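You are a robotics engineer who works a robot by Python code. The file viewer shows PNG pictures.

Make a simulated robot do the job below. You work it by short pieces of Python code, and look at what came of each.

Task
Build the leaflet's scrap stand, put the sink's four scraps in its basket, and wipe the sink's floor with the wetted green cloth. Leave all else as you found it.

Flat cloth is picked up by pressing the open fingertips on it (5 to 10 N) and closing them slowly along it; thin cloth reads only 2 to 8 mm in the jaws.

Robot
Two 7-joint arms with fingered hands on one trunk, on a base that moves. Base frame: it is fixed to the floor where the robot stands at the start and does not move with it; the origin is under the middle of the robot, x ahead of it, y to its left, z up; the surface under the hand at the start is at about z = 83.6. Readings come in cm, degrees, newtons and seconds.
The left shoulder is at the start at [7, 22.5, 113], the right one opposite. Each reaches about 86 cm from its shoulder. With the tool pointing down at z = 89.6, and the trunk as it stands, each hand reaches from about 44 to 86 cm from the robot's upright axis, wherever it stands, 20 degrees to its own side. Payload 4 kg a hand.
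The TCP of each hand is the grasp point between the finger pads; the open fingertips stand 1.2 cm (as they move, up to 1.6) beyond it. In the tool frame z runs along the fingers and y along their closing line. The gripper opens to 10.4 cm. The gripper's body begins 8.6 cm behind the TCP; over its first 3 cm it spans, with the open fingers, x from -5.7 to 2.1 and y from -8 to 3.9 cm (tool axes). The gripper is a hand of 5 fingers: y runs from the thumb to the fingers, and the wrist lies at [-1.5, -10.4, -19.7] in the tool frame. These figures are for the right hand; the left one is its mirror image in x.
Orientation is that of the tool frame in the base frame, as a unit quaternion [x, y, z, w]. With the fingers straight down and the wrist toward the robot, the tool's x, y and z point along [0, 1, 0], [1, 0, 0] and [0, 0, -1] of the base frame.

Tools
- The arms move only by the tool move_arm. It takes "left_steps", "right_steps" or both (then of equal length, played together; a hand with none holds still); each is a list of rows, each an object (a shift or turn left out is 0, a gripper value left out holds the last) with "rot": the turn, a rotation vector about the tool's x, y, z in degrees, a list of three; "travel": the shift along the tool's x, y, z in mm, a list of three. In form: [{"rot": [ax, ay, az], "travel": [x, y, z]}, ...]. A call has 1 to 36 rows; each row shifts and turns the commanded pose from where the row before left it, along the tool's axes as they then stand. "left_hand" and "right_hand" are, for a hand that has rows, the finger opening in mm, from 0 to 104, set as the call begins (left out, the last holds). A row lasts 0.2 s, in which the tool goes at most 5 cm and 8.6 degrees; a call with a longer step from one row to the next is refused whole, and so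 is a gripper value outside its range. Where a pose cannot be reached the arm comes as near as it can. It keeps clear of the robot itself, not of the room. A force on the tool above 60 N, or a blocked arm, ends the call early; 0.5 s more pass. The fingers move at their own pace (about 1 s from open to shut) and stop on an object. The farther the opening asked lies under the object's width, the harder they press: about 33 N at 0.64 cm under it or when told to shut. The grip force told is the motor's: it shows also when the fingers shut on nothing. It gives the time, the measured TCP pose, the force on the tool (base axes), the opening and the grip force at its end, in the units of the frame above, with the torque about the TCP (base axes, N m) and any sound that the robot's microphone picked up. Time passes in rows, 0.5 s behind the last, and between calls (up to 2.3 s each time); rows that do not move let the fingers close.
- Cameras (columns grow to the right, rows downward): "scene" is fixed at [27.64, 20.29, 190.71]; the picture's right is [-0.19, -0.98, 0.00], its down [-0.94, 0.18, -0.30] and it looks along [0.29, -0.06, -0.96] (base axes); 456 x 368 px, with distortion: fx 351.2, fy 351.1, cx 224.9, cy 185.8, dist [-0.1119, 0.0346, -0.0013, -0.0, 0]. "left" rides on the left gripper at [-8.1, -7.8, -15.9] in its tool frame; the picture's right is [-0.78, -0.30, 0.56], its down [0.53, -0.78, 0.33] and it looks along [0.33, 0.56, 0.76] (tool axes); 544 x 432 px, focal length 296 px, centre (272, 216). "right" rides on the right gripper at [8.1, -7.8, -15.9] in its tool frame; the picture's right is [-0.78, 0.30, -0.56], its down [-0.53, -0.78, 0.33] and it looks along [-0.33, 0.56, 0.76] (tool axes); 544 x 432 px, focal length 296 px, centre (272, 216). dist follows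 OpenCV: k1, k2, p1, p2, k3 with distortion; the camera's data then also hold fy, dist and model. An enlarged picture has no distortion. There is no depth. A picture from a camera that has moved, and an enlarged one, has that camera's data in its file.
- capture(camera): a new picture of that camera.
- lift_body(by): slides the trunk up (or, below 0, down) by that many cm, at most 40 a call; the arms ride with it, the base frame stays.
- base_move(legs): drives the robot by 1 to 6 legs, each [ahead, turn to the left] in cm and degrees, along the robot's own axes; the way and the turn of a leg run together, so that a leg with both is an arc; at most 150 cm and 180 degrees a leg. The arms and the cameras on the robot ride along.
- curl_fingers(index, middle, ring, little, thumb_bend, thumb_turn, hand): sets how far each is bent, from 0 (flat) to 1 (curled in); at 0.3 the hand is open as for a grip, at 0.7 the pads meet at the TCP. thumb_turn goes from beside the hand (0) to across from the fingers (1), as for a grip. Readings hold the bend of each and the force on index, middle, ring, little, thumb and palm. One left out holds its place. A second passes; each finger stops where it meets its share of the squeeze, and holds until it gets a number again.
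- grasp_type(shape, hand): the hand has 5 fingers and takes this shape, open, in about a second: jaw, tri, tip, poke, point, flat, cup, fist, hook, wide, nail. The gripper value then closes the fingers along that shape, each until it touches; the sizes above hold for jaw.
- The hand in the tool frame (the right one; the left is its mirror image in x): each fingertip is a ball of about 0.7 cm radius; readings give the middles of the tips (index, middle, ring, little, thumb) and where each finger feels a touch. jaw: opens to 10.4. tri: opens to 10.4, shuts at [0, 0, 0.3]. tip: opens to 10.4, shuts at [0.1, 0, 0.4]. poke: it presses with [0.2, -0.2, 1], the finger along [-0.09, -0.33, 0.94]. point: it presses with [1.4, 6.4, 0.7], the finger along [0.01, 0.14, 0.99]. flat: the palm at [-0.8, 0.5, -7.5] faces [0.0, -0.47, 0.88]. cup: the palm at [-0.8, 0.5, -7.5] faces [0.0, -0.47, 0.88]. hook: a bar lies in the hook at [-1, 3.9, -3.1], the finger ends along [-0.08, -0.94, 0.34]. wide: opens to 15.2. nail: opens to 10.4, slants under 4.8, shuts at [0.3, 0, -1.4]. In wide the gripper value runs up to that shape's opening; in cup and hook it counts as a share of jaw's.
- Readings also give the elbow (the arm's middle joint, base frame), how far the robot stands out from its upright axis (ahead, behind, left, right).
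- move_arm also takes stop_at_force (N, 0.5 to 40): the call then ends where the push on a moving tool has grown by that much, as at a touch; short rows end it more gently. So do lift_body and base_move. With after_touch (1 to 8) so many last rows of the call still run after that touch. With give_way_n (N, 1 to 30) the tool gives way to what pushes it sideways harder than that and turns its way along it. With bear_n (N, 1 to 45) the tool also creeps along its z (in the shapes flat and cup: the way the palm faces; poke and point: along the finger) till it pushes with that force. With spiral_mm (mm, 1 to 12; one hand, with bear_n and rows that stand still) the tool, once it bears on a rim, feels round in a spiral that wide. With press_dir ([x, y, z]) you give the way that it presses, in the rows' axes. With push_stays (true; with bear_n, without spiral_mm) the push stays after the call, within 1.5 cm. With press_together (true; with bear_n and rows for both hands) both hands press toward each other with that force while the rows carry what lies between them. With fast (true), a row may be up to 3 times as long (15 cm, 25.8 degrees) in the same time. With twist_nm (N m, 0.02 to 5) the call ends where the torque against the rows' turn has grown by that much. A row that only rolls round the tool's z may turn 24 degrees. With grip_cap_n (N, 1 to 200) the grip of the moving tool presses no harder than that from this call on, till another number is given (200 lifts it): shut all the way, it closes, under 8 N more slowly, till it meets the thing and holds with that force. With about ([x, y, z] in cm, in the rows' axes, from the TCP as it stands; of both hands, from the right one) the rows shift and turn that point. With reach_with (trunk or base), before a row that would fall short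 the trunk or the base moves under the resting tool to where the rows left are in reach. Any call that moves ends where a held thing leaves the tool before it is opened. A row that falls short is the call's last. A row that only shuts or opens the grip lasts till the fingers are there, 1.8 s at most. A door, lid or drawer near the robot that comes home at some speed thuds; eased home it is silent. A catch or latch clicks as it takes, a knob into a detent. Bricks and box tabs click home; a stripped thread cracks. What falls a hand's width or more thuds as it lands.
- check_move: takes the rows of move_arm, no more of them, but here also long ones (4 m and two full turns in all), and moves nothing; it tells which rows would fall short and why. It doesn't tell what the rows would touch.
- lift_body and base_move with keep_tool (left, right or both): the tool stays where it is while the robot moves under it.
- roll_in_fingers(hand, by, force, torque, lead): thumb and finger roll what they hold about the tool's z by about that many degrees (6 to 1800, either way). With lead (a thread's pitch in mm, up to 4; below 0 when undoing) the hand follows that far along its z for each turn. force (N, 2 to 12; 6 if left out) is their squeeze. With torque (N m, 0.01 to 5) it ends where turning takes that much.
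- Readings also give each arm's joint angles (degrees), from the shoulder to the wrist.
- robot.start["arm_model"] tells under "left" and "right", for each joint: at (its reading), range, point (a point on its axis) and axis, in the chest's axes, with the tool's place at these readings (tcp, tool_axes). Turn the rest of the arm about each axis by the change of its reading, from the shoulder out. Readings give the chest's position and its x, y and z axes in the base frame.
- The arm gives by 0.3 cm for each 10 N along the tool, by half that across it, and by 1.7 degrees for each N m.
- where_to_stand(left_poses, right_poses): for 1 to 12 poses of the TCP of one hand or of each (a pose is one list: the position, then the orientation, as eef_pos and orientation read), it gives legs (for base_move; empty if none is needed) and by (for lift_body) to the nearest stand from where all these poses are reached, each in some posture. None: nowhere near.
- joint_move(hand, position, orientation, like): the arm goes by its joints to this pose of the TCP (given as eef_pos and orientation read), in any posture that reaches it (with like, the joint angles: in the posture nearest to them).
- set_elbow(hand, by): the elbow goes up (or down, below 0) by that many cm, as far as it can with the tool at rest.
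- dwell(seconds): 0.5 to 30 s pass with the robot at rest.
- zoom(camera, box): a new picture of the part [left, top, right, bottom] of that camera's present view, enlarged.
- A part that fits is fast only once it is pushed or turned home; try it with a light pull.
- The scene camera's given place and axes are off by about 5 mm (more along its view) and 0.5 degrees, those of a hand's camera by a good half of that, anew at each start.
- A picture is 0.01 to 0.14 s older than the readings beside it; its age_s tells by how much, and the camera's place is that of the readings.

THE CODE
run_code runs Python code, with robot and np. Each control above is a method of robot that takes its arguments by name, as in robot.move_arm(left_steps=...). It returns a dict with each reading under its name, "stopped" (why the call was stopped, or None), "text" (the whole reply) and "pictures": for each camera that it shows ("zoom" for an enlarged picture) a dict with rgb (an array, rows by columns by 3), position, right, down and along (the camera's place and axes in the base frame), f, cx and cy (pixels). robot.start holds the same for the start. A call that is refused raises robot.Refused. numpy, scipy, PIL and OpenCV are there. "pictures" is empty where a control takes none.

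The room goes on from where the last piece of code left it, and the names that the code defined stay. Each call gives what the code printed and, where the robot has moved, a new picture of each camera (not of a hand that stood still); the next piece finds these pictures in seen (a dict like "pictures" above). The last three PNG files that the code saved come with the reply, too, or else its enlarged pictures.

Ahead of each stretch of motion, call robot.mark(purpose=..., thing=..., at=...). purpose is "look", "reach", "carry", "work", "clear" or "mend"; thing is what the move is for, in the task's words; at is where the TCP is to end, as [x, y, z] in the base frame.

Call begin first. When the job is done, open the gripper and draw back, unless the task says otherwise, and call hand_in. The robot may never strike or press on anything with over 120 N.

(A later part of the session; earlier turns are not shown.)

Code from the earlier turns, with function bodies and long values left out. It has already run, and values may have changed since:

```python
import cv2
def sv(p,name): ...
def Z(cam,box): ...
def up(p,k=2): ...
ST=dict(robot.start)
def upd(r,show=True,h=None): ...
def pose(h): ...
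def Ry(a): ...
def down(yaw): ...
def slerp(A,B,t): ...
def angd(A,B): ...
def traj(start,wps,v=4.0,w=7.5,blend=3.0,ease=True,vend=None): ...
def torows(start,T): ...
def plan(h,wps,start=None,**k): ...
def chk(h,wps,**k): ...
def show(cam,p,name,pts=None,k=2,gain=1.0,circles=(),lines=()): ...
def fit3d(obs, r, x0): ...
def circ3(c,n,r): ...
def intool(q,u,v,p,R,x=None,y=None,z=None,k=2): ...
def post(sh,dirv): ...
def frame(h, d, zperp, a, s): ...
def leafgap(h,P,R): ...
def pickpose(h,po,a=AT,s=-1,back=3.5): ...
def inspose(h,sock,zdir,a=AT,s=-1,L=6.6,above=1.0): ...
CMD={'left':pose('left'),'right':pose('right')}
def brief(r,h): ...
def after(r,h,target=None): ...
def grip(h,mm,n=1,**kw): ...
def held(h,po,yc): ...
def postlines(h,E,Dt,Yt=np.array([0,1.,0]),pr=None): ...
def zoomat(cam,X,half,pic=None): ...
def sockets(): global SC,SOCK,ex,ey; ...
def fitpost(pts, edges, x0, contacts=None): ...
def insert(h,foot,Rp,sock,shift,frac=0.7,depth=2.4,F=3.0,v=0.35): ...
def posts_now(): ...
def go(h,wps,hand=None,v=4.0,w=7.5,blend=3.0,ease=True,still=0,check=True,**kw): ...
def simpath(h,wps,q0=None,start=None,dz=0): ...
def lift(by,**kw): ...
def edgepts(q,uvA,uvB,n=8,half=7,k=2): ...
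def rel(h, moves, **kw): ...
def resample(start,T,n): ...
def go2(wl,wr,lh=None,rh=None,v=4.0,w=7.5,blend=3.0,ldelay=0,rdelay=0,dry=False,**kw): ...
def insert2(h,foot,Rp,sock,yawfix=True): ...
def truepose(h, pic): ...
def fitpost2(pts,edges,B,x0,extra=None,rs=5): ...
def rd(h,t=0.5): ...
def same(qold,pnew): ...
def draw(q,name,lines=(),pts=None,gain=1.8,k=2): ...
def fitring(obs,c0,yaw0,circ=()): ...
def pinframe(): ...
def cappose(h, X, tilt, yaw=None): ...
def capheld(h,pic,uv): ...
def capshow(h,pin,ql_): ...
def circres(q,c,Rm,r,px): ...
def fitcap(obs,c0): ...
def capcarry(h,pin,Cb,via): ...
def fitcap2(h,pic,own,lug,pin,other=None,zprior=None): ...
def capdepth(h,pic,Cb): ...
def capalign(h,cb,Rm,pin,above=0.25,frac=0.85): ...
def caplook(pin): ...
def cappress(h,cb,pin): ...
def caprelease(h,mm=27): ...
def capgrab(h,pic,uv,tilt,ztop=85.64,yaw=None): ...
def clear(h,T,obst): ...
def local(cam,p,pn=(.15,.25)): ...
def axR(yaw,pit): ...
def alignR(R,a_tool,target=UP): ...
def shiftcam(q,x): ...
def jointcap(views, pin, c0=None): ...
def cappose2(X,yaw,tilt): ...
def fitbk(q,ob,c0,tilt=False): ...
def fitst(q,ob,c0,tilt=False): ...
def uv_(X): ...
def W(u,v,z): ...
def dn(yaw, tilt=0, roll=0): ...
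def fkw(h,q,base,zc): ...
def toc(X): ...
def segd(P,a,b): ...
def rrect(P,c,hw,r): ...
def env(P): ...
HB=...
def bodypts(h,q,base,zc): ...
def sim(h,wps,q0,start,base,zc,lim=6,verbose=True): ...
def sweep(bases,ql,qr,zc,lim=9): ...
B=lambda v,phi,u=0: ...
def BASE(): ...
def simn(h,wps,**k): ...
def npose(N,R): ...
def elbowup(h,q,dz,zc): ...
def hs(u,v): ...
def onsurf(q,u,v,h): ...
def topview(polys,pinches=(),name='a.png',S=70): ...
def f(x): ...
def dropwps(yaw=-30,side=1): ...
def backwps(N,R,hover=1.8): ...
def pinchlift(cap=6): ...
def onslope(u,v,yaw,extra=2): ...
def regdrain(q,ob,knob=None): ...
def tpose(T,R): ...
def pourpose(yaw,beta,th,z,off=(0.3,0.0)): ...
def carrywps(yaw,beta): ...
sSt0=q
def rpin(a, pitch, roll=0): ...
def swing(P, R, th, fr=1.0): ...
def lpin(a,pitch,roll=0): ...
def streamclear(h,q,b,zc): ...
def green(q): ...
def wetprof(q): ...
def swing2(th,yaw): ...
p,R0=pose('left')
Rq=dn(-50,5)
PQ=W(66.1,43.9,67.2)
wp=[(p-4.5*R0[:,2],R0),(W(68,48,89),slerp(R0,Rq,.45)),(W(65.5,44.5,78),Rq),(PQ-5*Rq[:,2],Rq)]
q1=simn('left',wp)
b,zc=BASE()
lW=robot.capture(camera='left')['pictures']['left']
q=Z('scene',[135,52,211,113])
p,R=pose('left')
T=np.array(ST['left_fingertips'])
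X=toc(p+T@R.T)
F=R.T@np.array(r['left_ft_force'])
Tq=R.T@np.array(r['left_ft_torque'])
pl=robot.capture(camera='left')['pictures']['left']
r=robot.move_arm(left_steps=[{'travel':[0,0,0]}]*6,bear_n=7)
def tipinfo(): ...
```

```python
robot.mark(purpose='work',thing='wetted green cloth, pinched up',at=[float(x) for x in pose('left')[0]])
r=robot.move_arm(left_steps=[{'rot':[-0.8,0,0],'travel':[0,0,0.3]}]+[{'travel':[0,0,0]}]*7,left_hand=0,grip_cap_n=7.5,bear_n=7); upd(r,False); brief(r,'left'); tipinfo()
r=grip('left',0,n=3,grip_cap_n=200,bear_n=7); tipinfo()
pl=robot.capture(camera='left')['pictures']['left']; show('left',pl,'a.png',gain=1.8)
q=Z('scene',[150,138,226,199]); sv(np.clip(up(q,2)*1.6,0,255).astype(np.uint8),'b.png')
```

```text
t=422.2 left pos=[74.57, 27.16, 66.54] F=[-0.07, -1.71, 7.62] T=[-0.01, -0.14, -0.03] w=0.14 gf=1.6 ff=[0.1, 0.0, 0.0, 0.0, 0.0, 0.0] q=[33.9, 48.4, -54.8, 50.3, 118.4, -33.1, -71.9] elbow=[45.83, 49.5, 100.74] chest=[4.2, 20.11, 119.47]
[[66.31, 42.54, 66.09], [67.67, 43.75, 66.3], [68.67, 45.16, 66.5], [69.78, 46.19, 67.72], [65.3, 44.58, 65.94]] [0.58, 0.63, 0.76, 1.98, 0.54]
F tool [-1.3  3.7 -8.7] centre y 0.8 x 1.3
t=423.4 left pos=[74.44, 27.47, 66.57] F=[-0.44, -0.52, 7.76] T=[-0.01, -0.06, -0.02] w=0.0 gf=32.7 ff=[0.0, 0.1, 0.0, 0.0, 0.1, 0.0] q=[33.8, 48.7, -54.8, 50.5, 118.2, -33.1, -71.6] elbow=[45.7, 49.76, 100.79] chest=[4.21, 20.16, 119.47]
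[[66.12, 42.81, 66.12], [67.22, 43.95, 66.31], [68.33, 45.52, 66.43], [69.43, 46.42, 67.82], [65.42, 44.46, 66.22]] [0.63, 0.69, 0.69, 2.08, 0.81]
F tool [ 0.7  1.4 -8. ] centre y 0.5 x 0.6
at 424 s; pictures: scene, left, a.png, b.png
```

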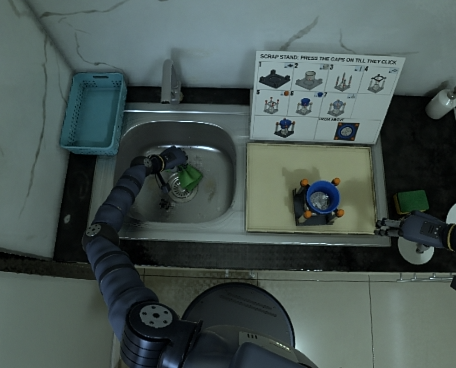

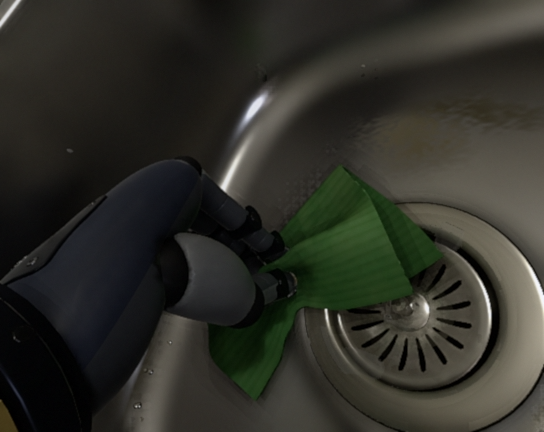

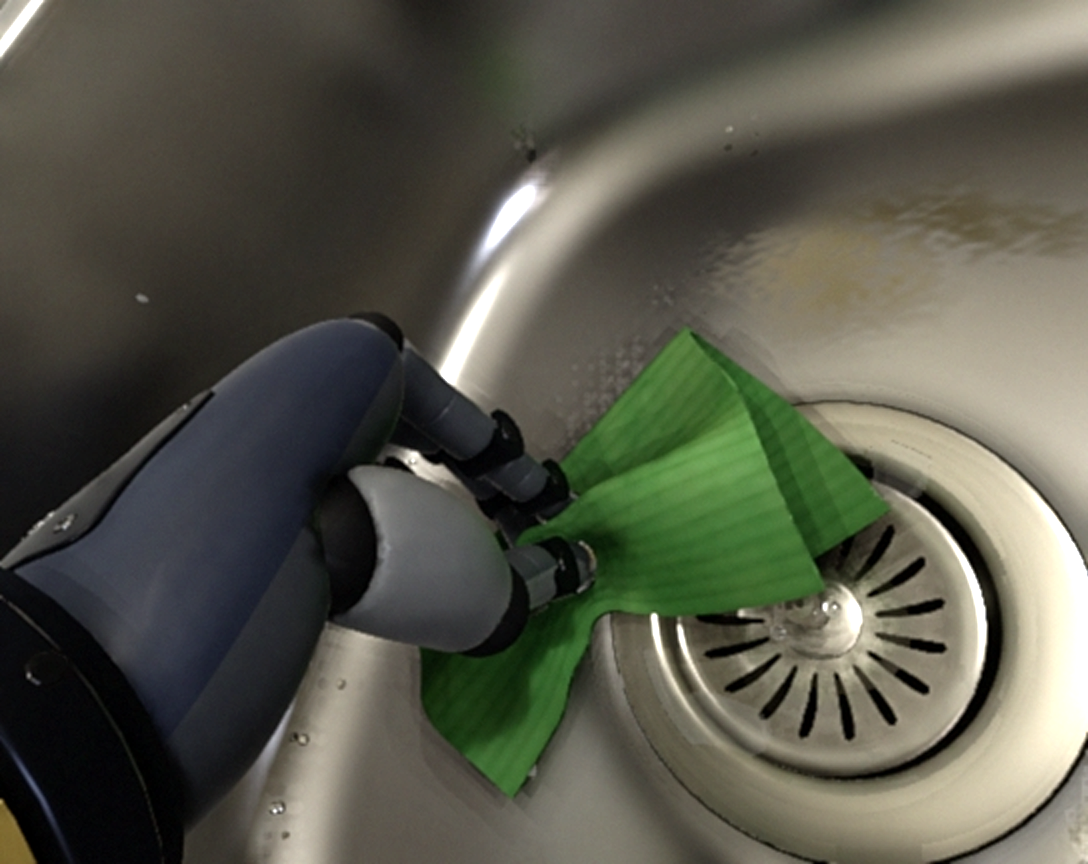

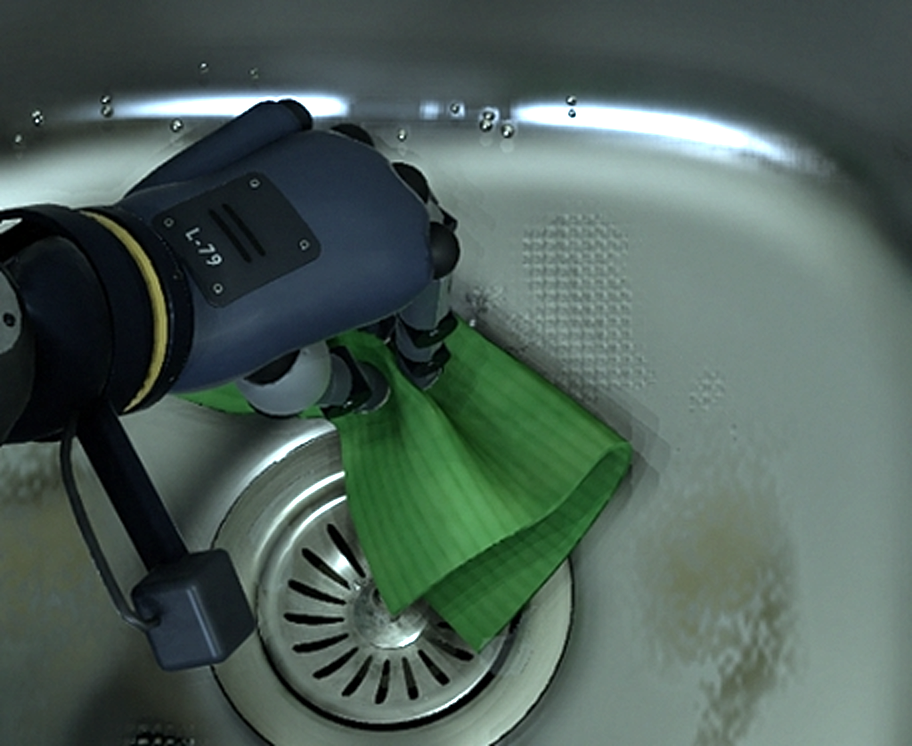

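```python
CT=np.array([0.9,0.3,0.38])
def wpose(u,v,yaw,tilt,roll=-5,h=1.35):
    R=dn(yaw,tilt,roll); return W(u,v,hs(u,v)+h)-R@CT,R
def clr(P,R):
    m=np.array([-1,1,1]); L=[(k,P+R@(np.array(v)*m),r_) for k,(v,r_) in HB.items()]+[('wrist',P+R@np.array([1.5,-10.4,-19.7]),3.8)]
    X=toc(np.array([l[1] for l in L])); rr=np.array([l[2] for l in L]); E=env(X); d=np.minimum(E['rim'],E['teal'])-rr; i=np.argmin(d); return round(float(d[i]),1),L[i][0]
for (u,v) in ((68,34.5),(67,31),(60,31),(52.5,31),(52.5,35),(49.5,39),(49,44),(49.5,49),(52.5,52.5),(52.5,56),(60,56),(66,56),(68,52)):
    print((u,v))
    for tilt in (0,-8,-14):
        print('   ',tilt,' '.join(f"{y}:{clr(*wpose(u,v,y,tilt))[0]}" for y in (-110,-90,-70,-50,-30,-10,10,30,50)))
```

```text
(68, 34.5)
    0 -110:-0.2 -90:1.8 -70:1.5 -50:1.8 -30:2.6 -10:2.3 10:-0.5 30:-2.2 50:-2.8
    -8 -110:1.4 -90:1.7 -70:1.1 -50:1.1 -30:1.6 -10:2.0 10:0.0 30:-0.9 50:-1.1
    -14 -110:2.1 -90:1.5 -70:0.9 -50:0.6 -30:1.0 -10:1.8 10:0.5 30:0.1 50:-0.3
(67, 31)
    0 -110:0.6 -90:1.6 -70:2.2 -50:2.3 -30:2.4 -10:-1.2 10:-2.8 30:-2.8 50:-2.8
    -8 -110:0.4 -90:0.8 -70:1.2 -50:1.3 -30:1.2 -10:-1.4 10:-1.8 30:-1.8 50:-1.8
    -14 -110:-0.2 -90:0.2 -70:0.4 -50:0.6 -30:0.4 -10:-1.2 10:-1.4 30:-1.4 50:-1.4
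(60, 31)
    0 -110:2.0 -90:2.4 -70:2.2 -50:2.3 -30:2.2 -10:-1.2 10:-2.8 30:-2.8 50:-2.8
    -8 -110:1.0 -90:1.3 -70:1.2 -50:1.4 -30:1.2 -10:-1.4 10:-1.8 30:-1.8 50:-1.8
    -14 -110:0.3 -90:0.6 -70:0.4 -50:0.8 -30:0.4 -10:-1.2 10:-1.4 30:-1.4 50:-1.4
(52.5, 31)
    0 -110:2.0 -90:0.9 -70:-1.4 -50:-2.8 -30:-2.8 -10:-2.8 10:-2.8 30:-2.8 50:-2.8
    -8 -110:1.0 -90:1.0 -70:-0.4 -50:-1.1 -30:-1.8 -10:-1.8 10:-1.8 30:-1.8 50:-1.8
    -14 -110:0.3 -90:0.6 -70:0.3 -50:-0.4 -30:-1.1 -10:-1.4 10:-1.4 30:-1.4 50:-1.4
(52.5, 35)
    0 -110:4.2 -90:0.9 -70:-1.4 -50:-2.8 -30:-2.3 -10:-1.7 10:-1.5 30:-1.8 50:-2.2
    -8 -110:3.4 -90:1.0 -70:-0.4 -50:-0.8 -30:-0.2 -10:0.2 10:0.1 30:-0.4 50:-0.2
    -14 -110:2.8 -90:1.1 -70:0.3 -50:0.5 -30:1.1 -10:1.3 10:1.0 30:0.7 50:1.3
(49.5, 39)
    0 -110:1.2 -90:-2.1 -70:-2.8 -50:-2.8 -30:-2.8 -10:-2.8 10:-2.7 30:-2.5 50:-1.5
    -8 -110:0.4 -90:-1.7 -70:-1.8 -50:-1.8 -30:-1.8 -10:-1.2 10:-0.5 30:-0.6 50:-0.1
    -14 -110:-0.1 -90:-1.3 -70:-1.4 -50:-1.4 -30:-1.0 -10:0.7 10:1.2 30:0.9 50:1.1
(49, 44)
    0 -110:0.6 -90:-2.8 -70:-2.8 -50:-2.8 -30:-2.8 -10:-2.8 10:-3.2 30:-3.0 50:-2.0
    -8 -110:-0.1 -90:-1.8 -70:-1.8 -50:-1.8 -30:-1.8 -10:-1.6 10:-1.0 30:-1.1 50:-0.6
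    -14 -110:-0.5 -90:-1.4 -70:-1.4 -50:-1.4 -30:-1.3 -10:0.2 10:0.7 30:0.4 50:0.6
(49.5, 49)
    0 -110:-1.2 -90:-2.8 -70:-2.8 -50:-2.8 -30:-2.8 -10:-2.8 10:-2.7 30:-2.5 50:-1.5
    -8 -110:-0.4 -90:-1.8 -70:-1.8 -50:-1.8 -30:-1.8 -10:-1.2 10:-0.5 30:-0.6 50:-0.1
    -14 -110:-0.2 -90:-1.3 -70:-1.4 -50:-1.4 -30:-1.0 -10:0.7 10:1.2 30:0.9 50:1.1
(52.5, 52.5)
    0 -110:-2.8 -90:-2.8 -70:-2.3 -50:-2.8 -30:-2.3 -10:-1.2 10:-1.3 30:-1.2 50:-0.4
    -8 -110:-0.8 -90:-0.6 -70:-0.6 -50:-0.8 -30:-0.1 -10:1.1 10:0.9 30:1.0 50:1.8
    -14 -110:0.5 -90:0.6 -70:0.3 -50:0.5 -30:1.6 -10:3.1 10:3.0 30:2.3 50:2.4
(52.5, 56)
    0 -110:-2.8 -90:-5.5 -70:-5.5 -50:-5.5 -30:-2.6 -10:-1.7 10:-1.3 30:-1.2 50:-0.4
    -8 -110:-1.8 -90:-1.8 -70:-1.9 -50:-1.7 -30:-1.0 -10:-0.1 10:-0.4 30:-0.8 50:-0.5
    -14 -110:-1.4 -90:-1.2 -70:-0.4 -50:-0.3 -30:-0.0 -10:0.3 10:-0.5 30:-1.2 50:-1.1
(60, 56)
    0 -110:-2.8 -90:-5.5 -70:-5.5 -50:-5.5 -30:-2.1 -10:-0.3 10:-0.2 30:-0.2 50:0.3
    -8 -110:-3.8 -90:-3.3 -70:-1.9 -50:-1.7 -30:-0.9 -10:0.1 10:-0.4 30:-0.8 50:-0.5
    -14 -110:-1.8 -90:-2.1 -70:-0.8 -50:-0.3 -30:-0.0 -10:0.3 10:-0.5 30:-1.2 50:-1.1
(66, 56)
    0 -110:-3.2 -90:-5.5 -70:-5.5 -50:-5.5 -30:-2.1 -10:-0.3 10:-0.2 30:-0.2 50:0.3
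    -8 -110:-3.8 -90:-3.1 -70:-2.8 -50:-3.6 -30:-0.9 -10:0.1 10:-0.4 30:-0.8 50:-0.5
    -14 -110:-2.0 -90:-3.1 -70:-3.6 -50:-3.2 -30:-1.5 -10:0.1 10:-0.7 30:-1.2 50:-1.1
(68, 52)
    0 -110:-2.6 -90:-3.8 -70:-3.8 -50:-2.3 -30:0.3 -10:2.9 10:3.4 30:3.3 50:3.6
    -8 -110:-0.0 -90:-1.3 -70:-1.6 -50:-1.0 -30:1.1 -10:2.2 10:2.3 30:2.3 50:2.8
    -14 -110:1.9 -90:0.9 -70:0.4 -50:0.6 -30:1.0 -10:1.5 10:1.5 30:1.6 50:2.2
at 424 s; pictures: none, as the robot has not moved
```

```python
p,R=pose('left'); c=toc(p+R@CT)[0]; H0=c[2]-hs(c[0],c[1]); print(c,H0)
pathR=[(68,38.5,-50,2),(66.5,34.6,-50,1),(60,34.4,-68,1),(53.3,34,-100,0),(53,31.8,-100,0),(60,31.8,-72,0),(66.5,32.2,-50,0)]
wp=[wpose(*x,h=H0) for x in pathR]
q1=simn('left',wp,lim=5); CMD['left']=pose('left')
rows=plan('left',wp,v=1.8,w=7,blend=1.5); print(len(rows)); print(robot.check_move(left_steps=rows)['text'])
b,zc=BASE(); q=ST['left_joint angles']
for w_ in wp: q=sim('left',[w_],q,None,b,zc,lim=5)
```

```text
[67.13 44.03 66.22] 1.3137457935204395
  end [ 45.  41. -71.  54. 101. -31. -41.] lim {} err 0.0 elbow [ 37.  54. 102.] {'rim': (2.4, 'mcpL')}
23
every row is in reach
left fingertips at the last pose, as now bent (base frame): [[70.7, 15.3, 65.8], [72.4, 16.4, 65.8], [73.5, 17.3, 66.0], [75.0, 17.8, 67.0], [70.5, 17.1, 65.9]]
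  end [ 42.  43. -62.  46. 112. -37. -60.] lim {} err 0.0 elbow [ 36.  55. 101.] {'rim': (1.9, 'mcpL')}
  end [ 43.  43. -68.  54. 106. -32. -47.] lim {} err 0.01 elbow [ 36.  55. 102.] {'rim': (2.2, 'mcpL')}
  end [ 39.  49. -66.  64. 109. -39. -63.] lim {} err 0.01 elbow [ 34.  58. 102.] {'rim': (4.3, 'mcpL')}
  end [ 39.  49. -68.  66. 110. -57. -87.] lim {} err 0.0 elbow [ 34.  58. 102.] {'rim': (3.2, 'cam')}
  end [ 40.  47. -69.  68. 108. -55. -84.] lim {} err 0.0 elbow [ 35.  57. 102.] {'rim': (2.9, 'cam')}
  end [ 41.  45. -68.  63. 107. -41. -63.] lim {} err 0.01 elbow [ 35.  56. 101.] {'rim': (3.0, 'mcpI')}
  end [ 45.  41. -71.  54. 101. -32. -41.] lim {} err 0.0 elbow [ 37.  54. 102.] {'rim': (3.0, 'mcpI')}
at 424 s; pictures: scene
```

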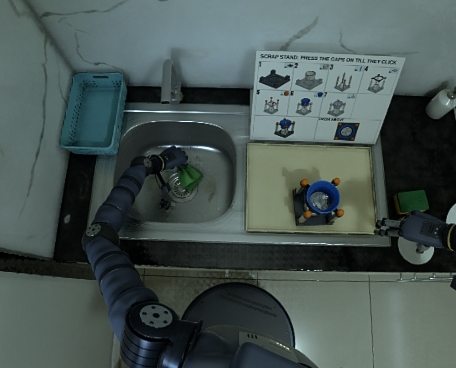

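```python
def wipe(path,F=9,v=1.8,w=7):
    p,R=pose('left'); c=toc(p+R@CT)[0]; H=c[2]-hs(c[0],c[1]); CMD['left']=(p,R)
    wp=[wpose(*x,h=H) for x in path]; simn('left',wp,lim=4)
    robot.mark(purpose='work',thing="sink's floor, wiped with the wetted green cloth",at=[float(x) for x in wp[-1][0]])
    r=go('left',wp,v=v,w=w,blend=1.5,bear_n=F); tipinfo(); CMD['left']=pose('left')
    pl=robot.capture(camera='left')['pictures']['left']; show('left',pl,'a.png',gain=1.8)
    q=Z('scene',[110,120,250,233]); sv(np.clip(up(q,2)*1.6,0,255).astype(np.uint8),'b.png'); return q
q=wipe(pathR[:4])
```

```text
end [ 39.  49. -68.  66. 110. -57. -87.] lim {} err 0.0 elbow [ 34.  58. 102.] {'rim': (2.4, 'mcpL')}
t=427.8 left pos=[59.14, 21.43, 66.74] F=[3.9, -0.6, 7.3] T=[-0.02, -0.03, 0.02] w=0.0 gf=32.7 ff=[0.1, 0.1, 0.0, 0.1, 0.0, 0.0] q=[36.9, 47.7, -63.4, 66.5, 106.8, -58.4, -85.8] elbow=[46.07, 48.31, 100.94] chest=[4.37, 20.23, 119.35]
  err [ 0.17 -0.15 -0.07] 0.33 rows 15
[[51.94, 33.95, 66.33], [53.96, 34.04, 66.49], [55.43, 34.05, 66.54], [56.91, 33.47, 67.62], [52.49, 35.46, 66.43]] [0.59, 0.75, 0.8, 1.88, 0.69]
F tool [ 3.2 -1.  -7.6] centre y 0.1 x 0.5
at 429 s; pictures: scene, left, a.png, b.png
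```

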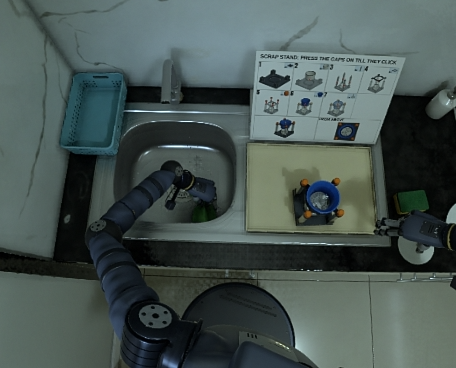

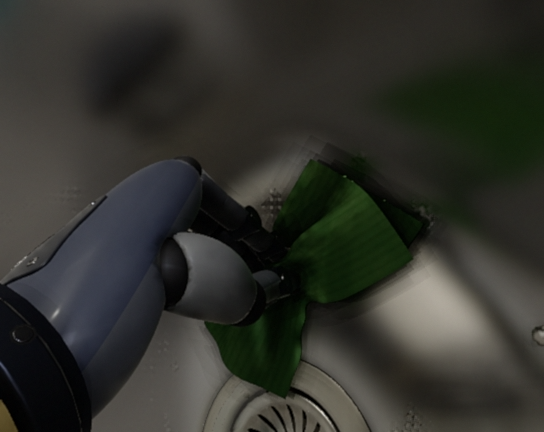

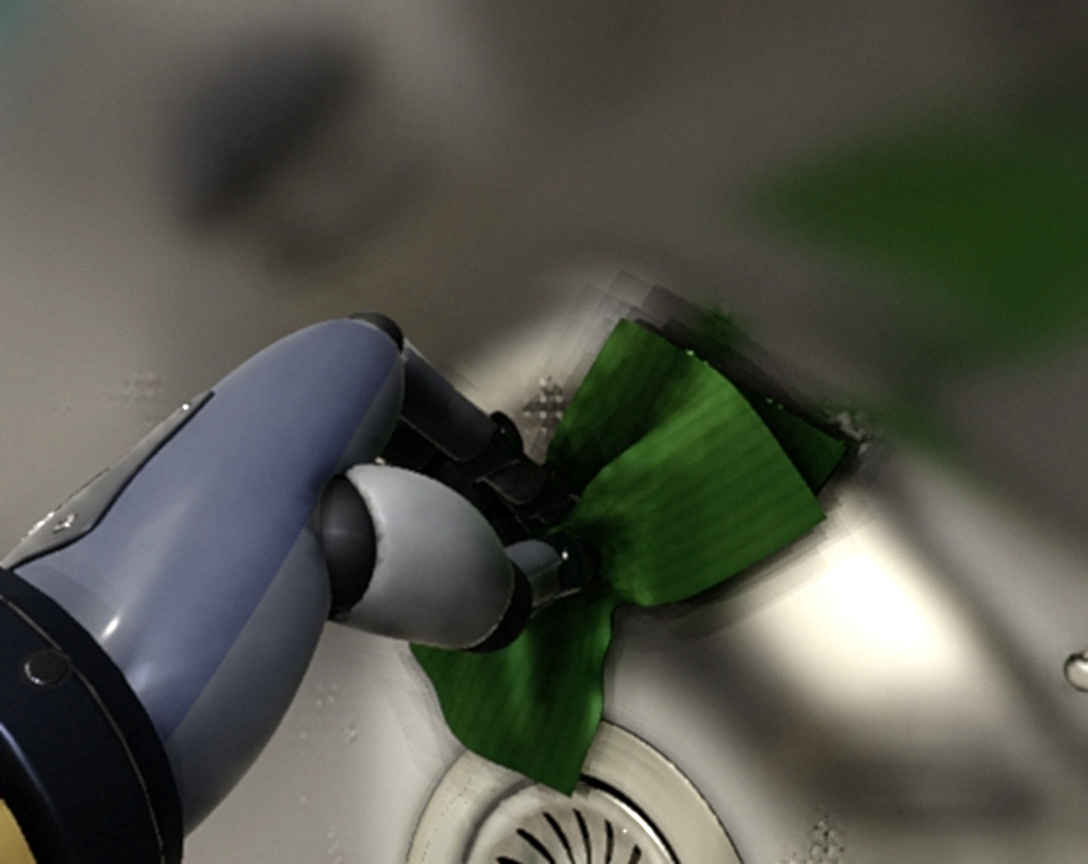

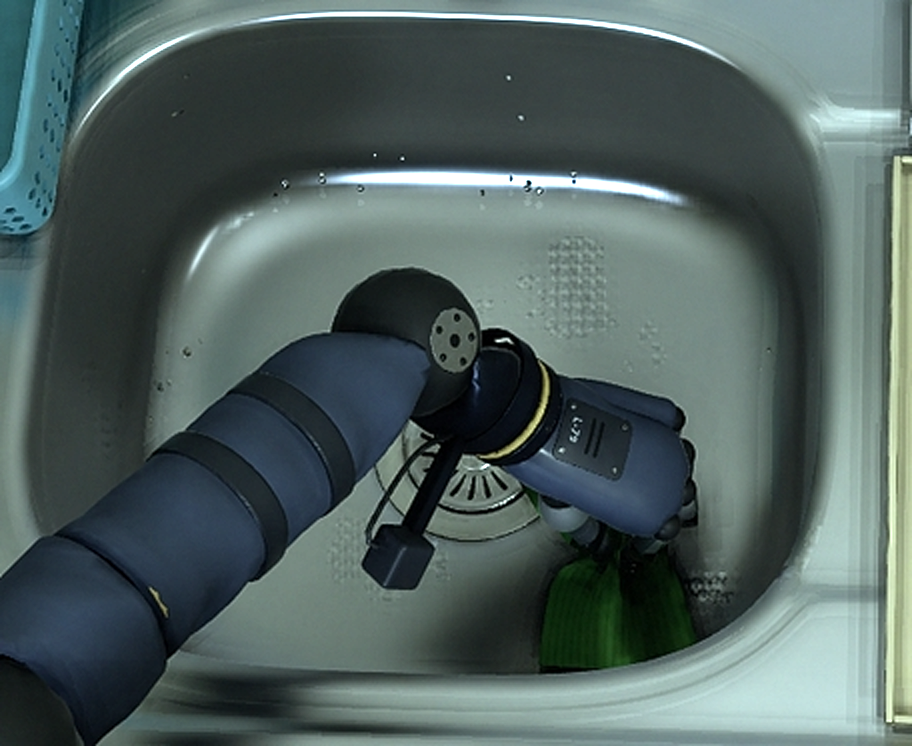

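```python
q=wipe([(53,31.8,-100,0),(60,31.8,-72,0),(67,32.4,-50,0)])
q=Z('scene',[178,160,254,221]); sv(np.clip(up(q,2)*1.6,0,255).astype(np.uint8),'c.png')
```

```text
end [ 43.  40. -65.  53.  97. -34. -42.] lim {} err 0.0 elbow [ 37.  53. 101.] {'rim': (2.8, 'mcpL')}
t=431.7 left pos=[71.37, 16.15, 66.83] F=[-4.1, 0.9, 11.9] T=[0.04, -0.06, -0.04] w=0.0 gf=33.6 ff=[0.1, 0.0, 0.1, 0.0, 0.0, 0.0] q=[42.0, 39.5, -61.9, 52.8, 95.9, -35.8, -42.9] elbow=[47.81, 43.27, 100.29] chest=[4.18, 20.29, 119.39]
  err [-0.34 -0.01  0.09] 0.75 rows 11
[[65.61, 31.14, 66.4], [66.91, 32.56, 66.54], [67.81, 33.72, 66.6], [69.23, 34.59, 67.7], [64.98, 32.7, 66.6]] [0.66, 0.8, 0.86, 1.96, 0.86]
F tool [ -4.4  -2.6 -11.5] centre y -0.1 x 0.6
at 433 s; pictures: scene, left, a.png, b.png, c.png
```

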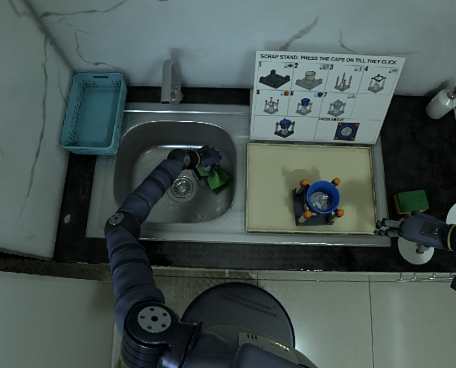

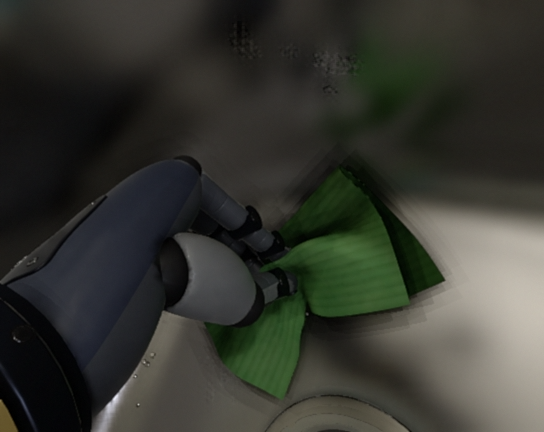

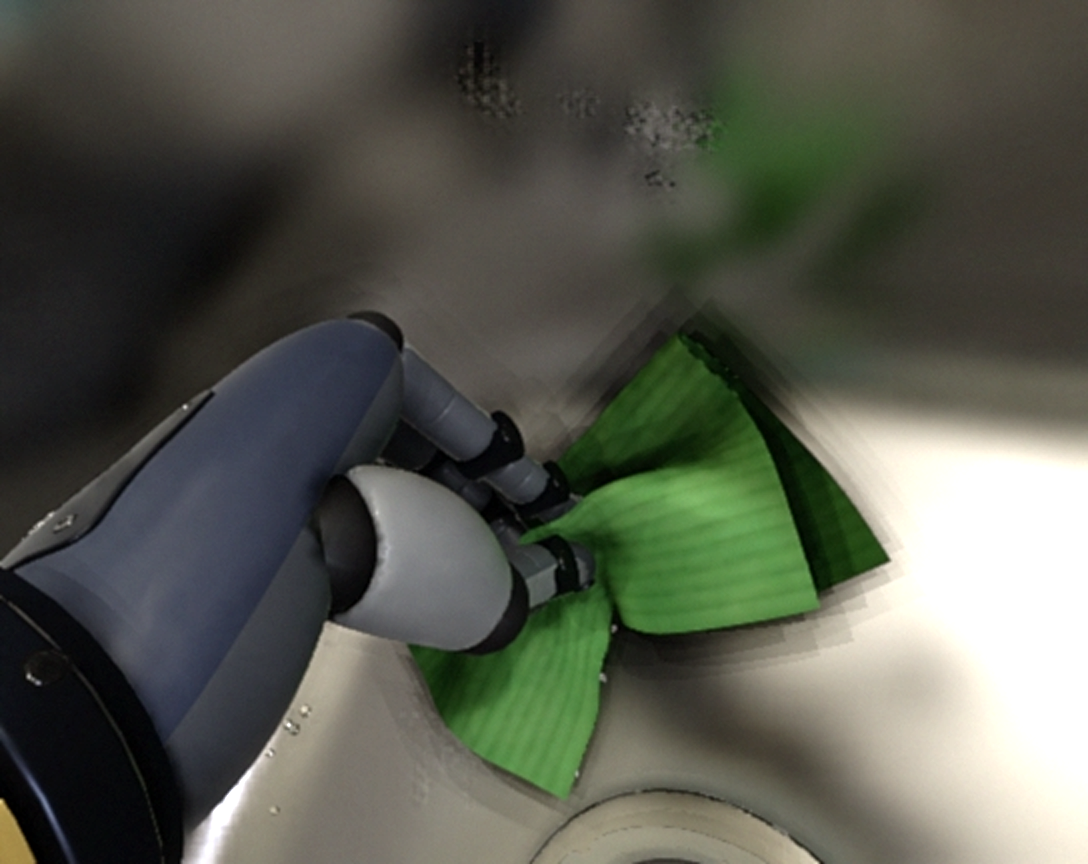

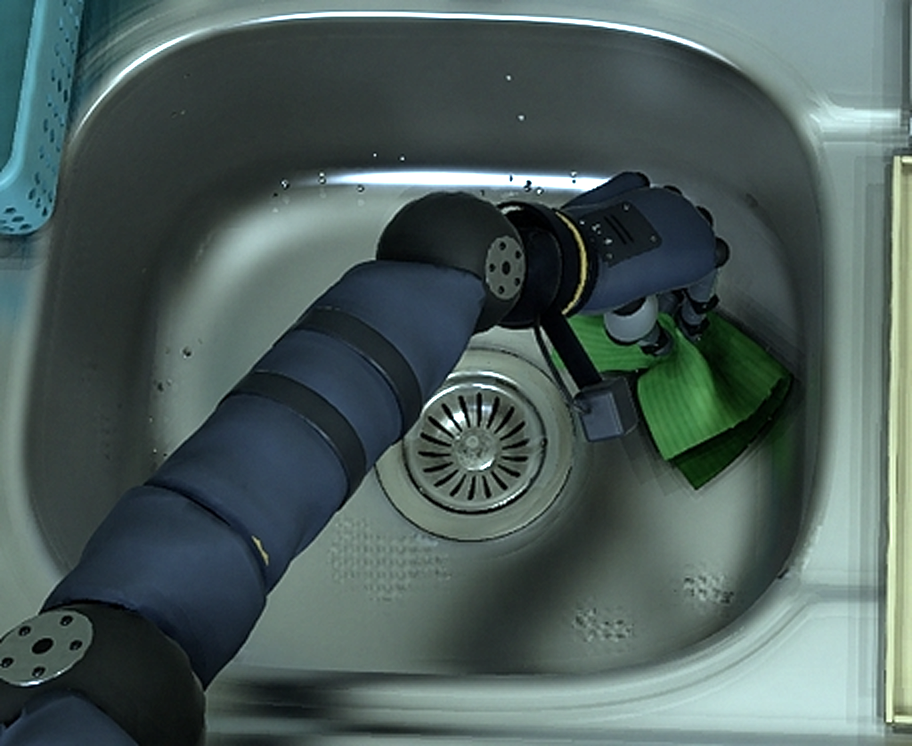

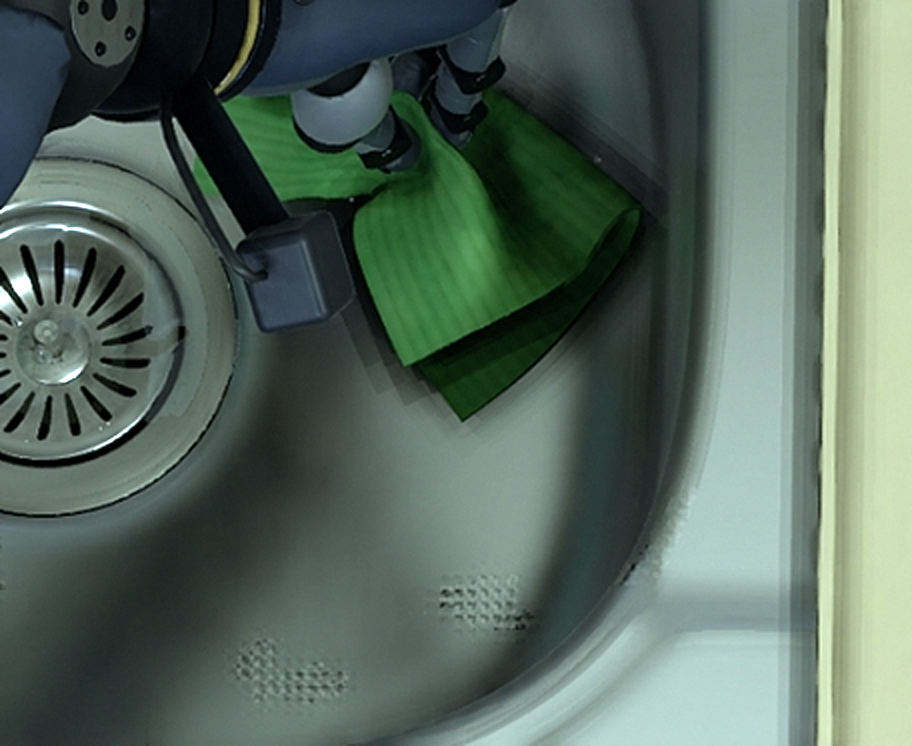

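```python
for (u,v) in ((53,53),(53.5,54.8),(60,55),(65.5,55)):
    print((u,v))
    for tilt,roll in ((-8,0),(-14,0),(-14,-3),(-18,0),(-14,4)):
        print('   ',tilt,roll,' '.join(f"{y}:{clr(*wpose(u,v,y,tilt,roll))}" for y in (-25,-10,5,20)))
pathL=[(68,38,-45,0),(68,44,-35,-2),(67.5,50,-20,-6,-3),(64.5,53,-10,-11,-2),(53,53,-5,-15,-1),(53.5,54.7,-5,-15,0),(65.5,54.9,-10,-11,0)]
b,zc=BASE(); q=ST['left_joint angles']
for x in pathL: q=sim('left',[wpose(*x)],q,None,b,zc,lim=5)
```

```text
(53, 53)
    -8 0 -25:(-0.0, 'cam') -10:(1.6, 'wrist') 5:(1.5, 'wrist') 20:(1.7, 'wrist')
    -14 0 -25:(1.7, 'cam') -10:(3.6, 'cam') 5:(3.4, 'mcpL') 20:(2.7, 'mcpL')
    -14 -3 -25:(2.2, 'cam') -10:(3.4, 'wrist') 5:(3.0, 'mcpL') 20:(2.3, 'mcpL')
    -18 0 -25:(2.8, 'cam') -10:(4.4, 'mcpL') 5:(3.3, 'mcpL') 20:(2.5, 'mcpL')
    -14 4 -25:(1.0, 'cam') -10:(3.2, 'cam') 5:(3.8, 'wrist') 20:(3.2, 'mcpL')
(53.5, 54.8)
    -8 0 -25:(0.5, 'cam') -10:(1.4, 'wrist') 5:(1.7, 'mcpL') 20:(1.2, 'mcpL')
    -14 0 -25:(2.2, 'cam') -10:(2.5, 'palmL') 5:(1.6, 'mcpL') 20:(0.9, 'mcpL')
    -14 -3 -25:(1.8, 'heel') -10:(1.9, 'palmL') 5:(1.2, 'mcpL') 20:(0.5, 'mcpL')
    -18 0 -25:(3.1, 'heel') -10:(2.6, 'mcpL') 5:(1.5, 'mcpL') 20:(0.7, 'mcpL')
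    -14 4 -25:(1.5, 'cam') -10:(3.1, 'mcpL') 5:(2.2, 'mcpL') 20:(1.4, 'mcpL')
(60, 55)
    -8 0 -25:(1.6, 'heel') -10:(2.1, 'palmL') 5:(1.5, 'mcpL') 20:(1.0, 'mcpL')
    -14 0 -25:(2.4, 'heel') -10:(2.3, 'palmL') 5:(1.4, 'mcpL') 20:(0.7, 'mcpL')
    -14 -3 -25:(1.6, 'heel') -10:(1.7, 'palmL') 5:(1.0, 'mcpL') 20:(0.3, 'mcpL')
    -18 0 -25:(2.9, 'heel') -10:(2.4, 'mcpL') 5:(1.3, 'mcpL') 20:(0.5, 'mcpL')
    -14 4 -25:(3.3, 'heel') -10:(2.9, 'mcpL') 5:(2.0, 'mcpL') 20:(1.2, 'mcpL')
(65.5, 55)
    -8 0 -25:(1.6, 'heel') -10:(2.0, 'mcpL') 5:(1.5, 'mcpL') 20:(1.0, 'mcpL')
    -14 0 -25:(1.8, 'wrist') -10:(1.8, 'mcpL') 5:(1.2, 'mcpL') 20:(0.7, 'mcpL')
    -14 -3 -25:(0.8, 'wrist') -10:(1.4, 'mcpL') 5:(0.8, 'mcpL') 20:(0.3, 'mcpL')
    -18 0 -25:(1.8, 'wrist') -10:(1.6, 'mcpL') 5:(1.0, 'mcpL') 20:(0.5, 'mcpL')
    -14 4 -25:(3.0, 'mcpL') -10:(2.4, 'mcpL') 5:(1.8, 'mcpL') 20:(1.2, 'mcpL')
  end [ 41.  43. -59.  50.  99. -35. -45.] lim {} err 0.01 elbow [ 36.  55. 101.] {'rim': (1.9, 'mcpL')}
  end [ 39.  48. -60.  51.  98. -33. -36.] lim {} err 0.0 elbow [ 35.  58. 102.] {'rim': (2.0, 'mcpL')}
  end [ 40.  53. -66.  54.  86. -29. -10.] lim {} err 0.0 elbow [ 34.  60. 104.] {'rim': (2.3, 'mcpL')}
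  end [ 40.  58. -70.  61.  74. -31.  14.] lim {} err 0.01 elbow [ 33.  62. 105.] {'rim': (3.6, 'mcpL'), 'teal': (4.4, 'palmL')}
  end [ 30.  71. -72.  88.  50. -33.  49.] lim {} err 0.0 elbow [ 28.  67. 109.] {'rim': (3.8, 'palmL'), 'teal': (4.6, 'palmL')}
  end [ 30.  72. -73.  86.  52. -32.  46.] lim {} err 0.0 elbow [ 28.  67. 109.] {'rim': (2.3, 'mcpL')}
  end [ 42.  57. -71.  57.  76. -31.   9.] lim {} err 0.0 elbow [ 34.  62. 105.] {'rim': (2.0, 'mcpL'), 'teal': (2.9, 'palmL')}
at 433 s; pictures: none, as the robot has not moved
```

```python
pathL=[(68,38,-45,0),(68,44,-35,-2),(67.5,50,-20,-6,-3),(64.5,52.8,-12,-11,-2),(52.7,52.8,-10,-14,-1),(53.2,54.8,-10,-14,0),(66,55,-12,-10,0)]
q=wipe(pathL)
q=Z('scene',[178,160,254,221]); sv(np.clip(up(q,2)*1.6,0,255).astype(np.uint8),'c.png')
```

```text
end [ 42.  57. -72.  56.  80. -30.   4.] lim {} err 0.0 elbow [ 34.  61. 105.] {'rim': (1.8, 'mcpL'), 'teal': (2.8, 'palmL')}
t=438.8 left pos=[76.01, 37.94, 66.63] F=[-6.5, -0.2, 16.0] T=[0.06, 0.04, 0.0] w=0.0 gf=33.0 ff=[0.1, 0.0, 0.0, 0.1, 0.0, 0.0] q=[37.3, 55.7, -63.0, 55.4, 75.2, -32.7, 2.9] elbow=[46.49, 51.86, 103.84] chest=[4.04, 20.27, 119.31]
  err [-0.19  0.14 -0.16] 0.43 rows 28
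[[65.57, 53.48, 66.09], [65.89, 55.53, 66.27], [65.84, 56.87, 66.68], [66.59, 58.29, 67.86], [64.22, 54.44, 66.6]] [0.35, 0.53, 0.94, 2.12, 0.86]
F tool [ -2.9  -8.6 -14.7] centre y -0.4 x 0.3
at 440 s; pictures: scene, left, a.png, b.png, c.png
```

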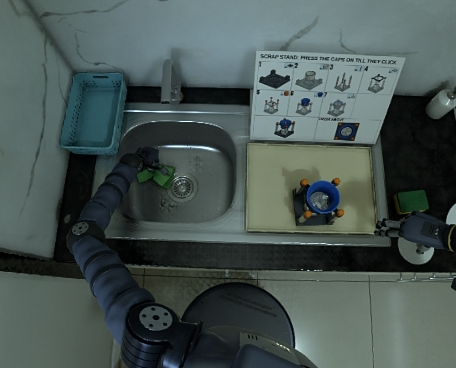

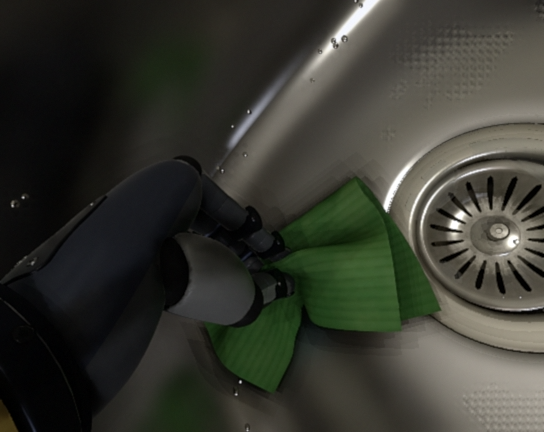

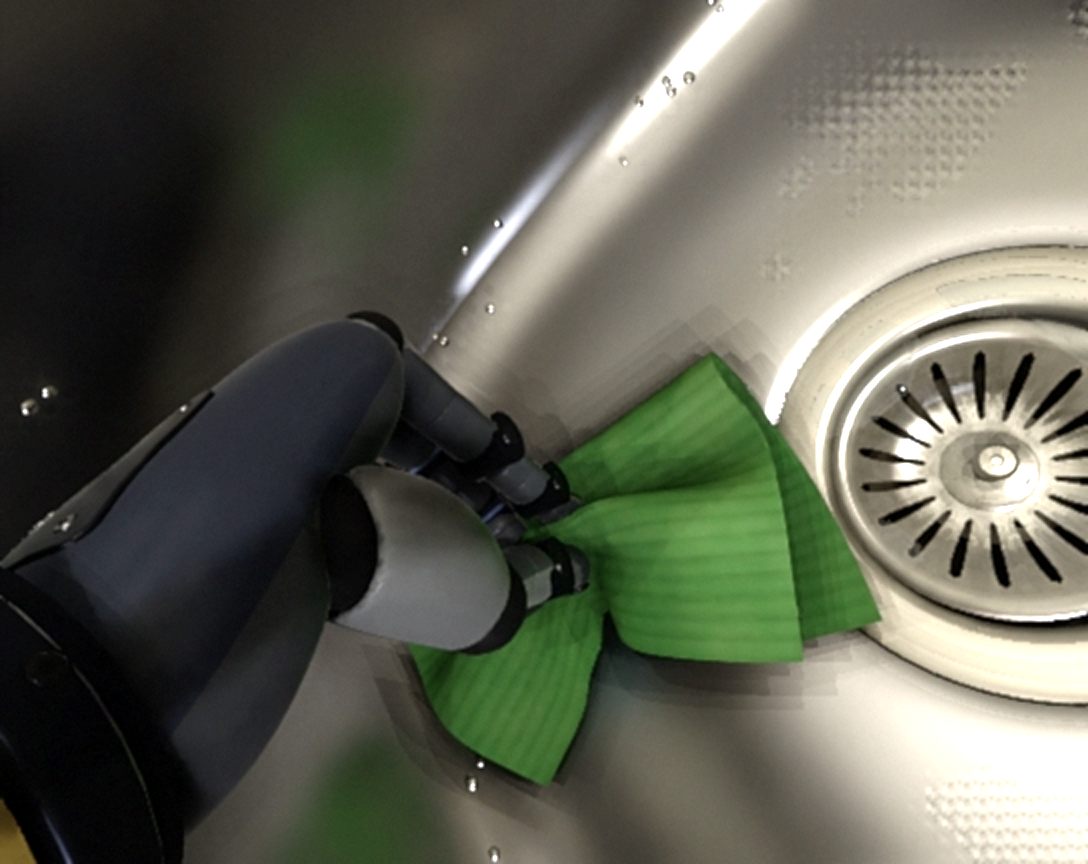

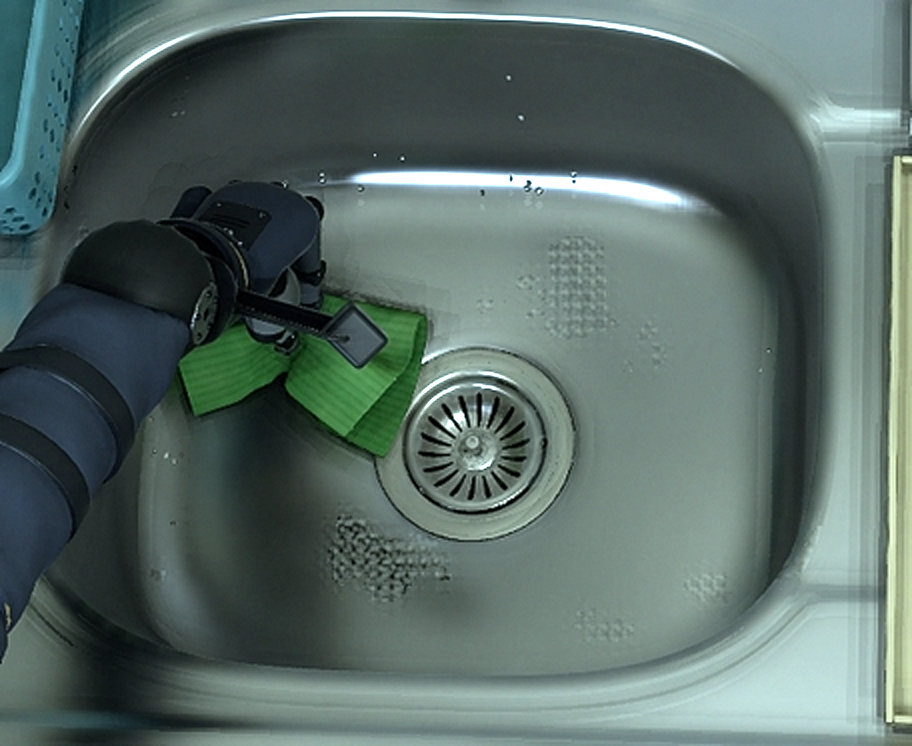

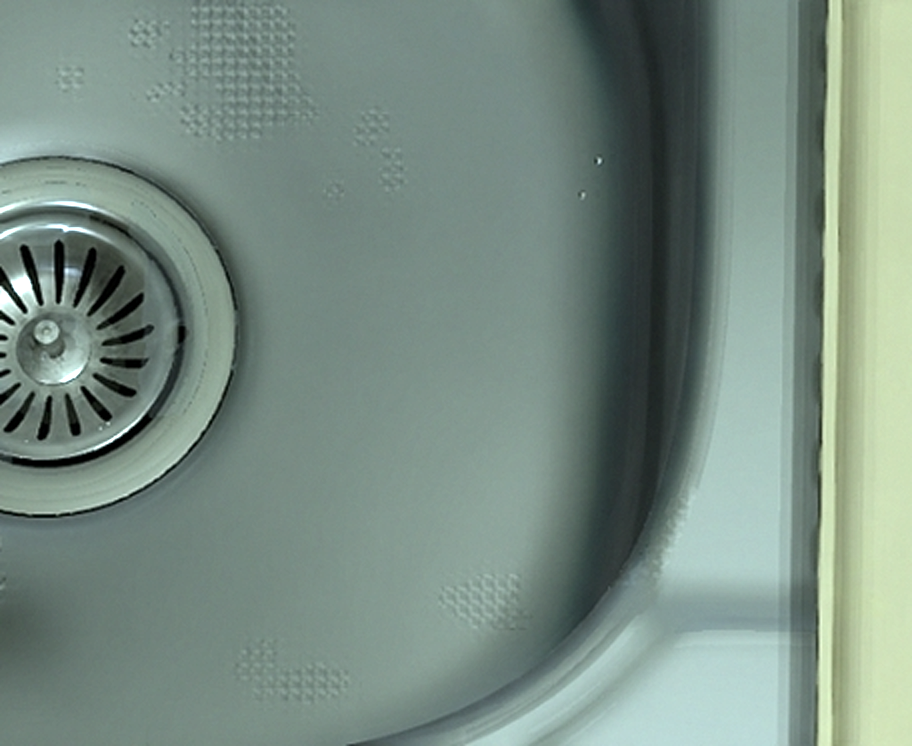

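```python
def yel(q,name):
    im=cv2.GaussianBlur(q['rgb'].astype(np.float32),(0,0),1.2); y=np.log((im[...,0]+im[...,1])/2+2)-np.log(im[...,2]+2)
    y=y-np.median(y[150:300,200:380]); sv(cv2.resize(np.clip(128+y*900,0,255).astype(np.uint8),None,fx=2,fy=2)[...,None].repeat(3,2),name)
q=Z('scene',[110,120,250,233]); yel(sSt0,'a.png'); yel(q,'b.png')
pathF=[(60,54,-10,-13,0),(53,53.3,-8,-15,-1),(51.5,48.5,-3,-17,-2),(51.2,43.5,0,-17,-3),(51.8,38,-3,-17,-3)]
b,zc=BASE(); qq_=ST['left_joint angles']
for x in pathF: qq_=sim('left',[wpose(*x)],qq_,None,b,zc,lim=6)
```

```text
end [ 32.  64. -65.  72.  64. -34.  23.] lim {} err 0.01 elbow [ 30.  65. 106.] {'rim': (2.4, 'palmL'), 'teal': (3.1, 'palmL')}
  end [ 25.  71. -65.  87.  53. -33.  41.] lim {} err 0.01 elbow [ 28.  67. 108.] {'rim': (3.4, 'palmL'), 'teal': (4.7, 'mcpL'), 'wallL': (5.0, 'elbow')}
  end [ 24.  68. -64.  92.  45. -41.  55.] lim {} err 0.0 elbow [ 28.  67. 107.] {'rim': (3.6, 'wrist'), 'wallL': (5.2, 'elbow')}
  end [ 25.  62. -63.  95.  39. -48.  64.] lim {} err 0.01 elbow [ 29.  65. 104.] {'rim': (3.2, 'wrist')}
  end [ 28.  56. -63.  95.  37. -54.  63.] lim {} err 0.01 elbow [ 30.  62. 102.] {'rim': (3.3, 'cam')}
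at 440 s; pictures: a.png, b.png
```

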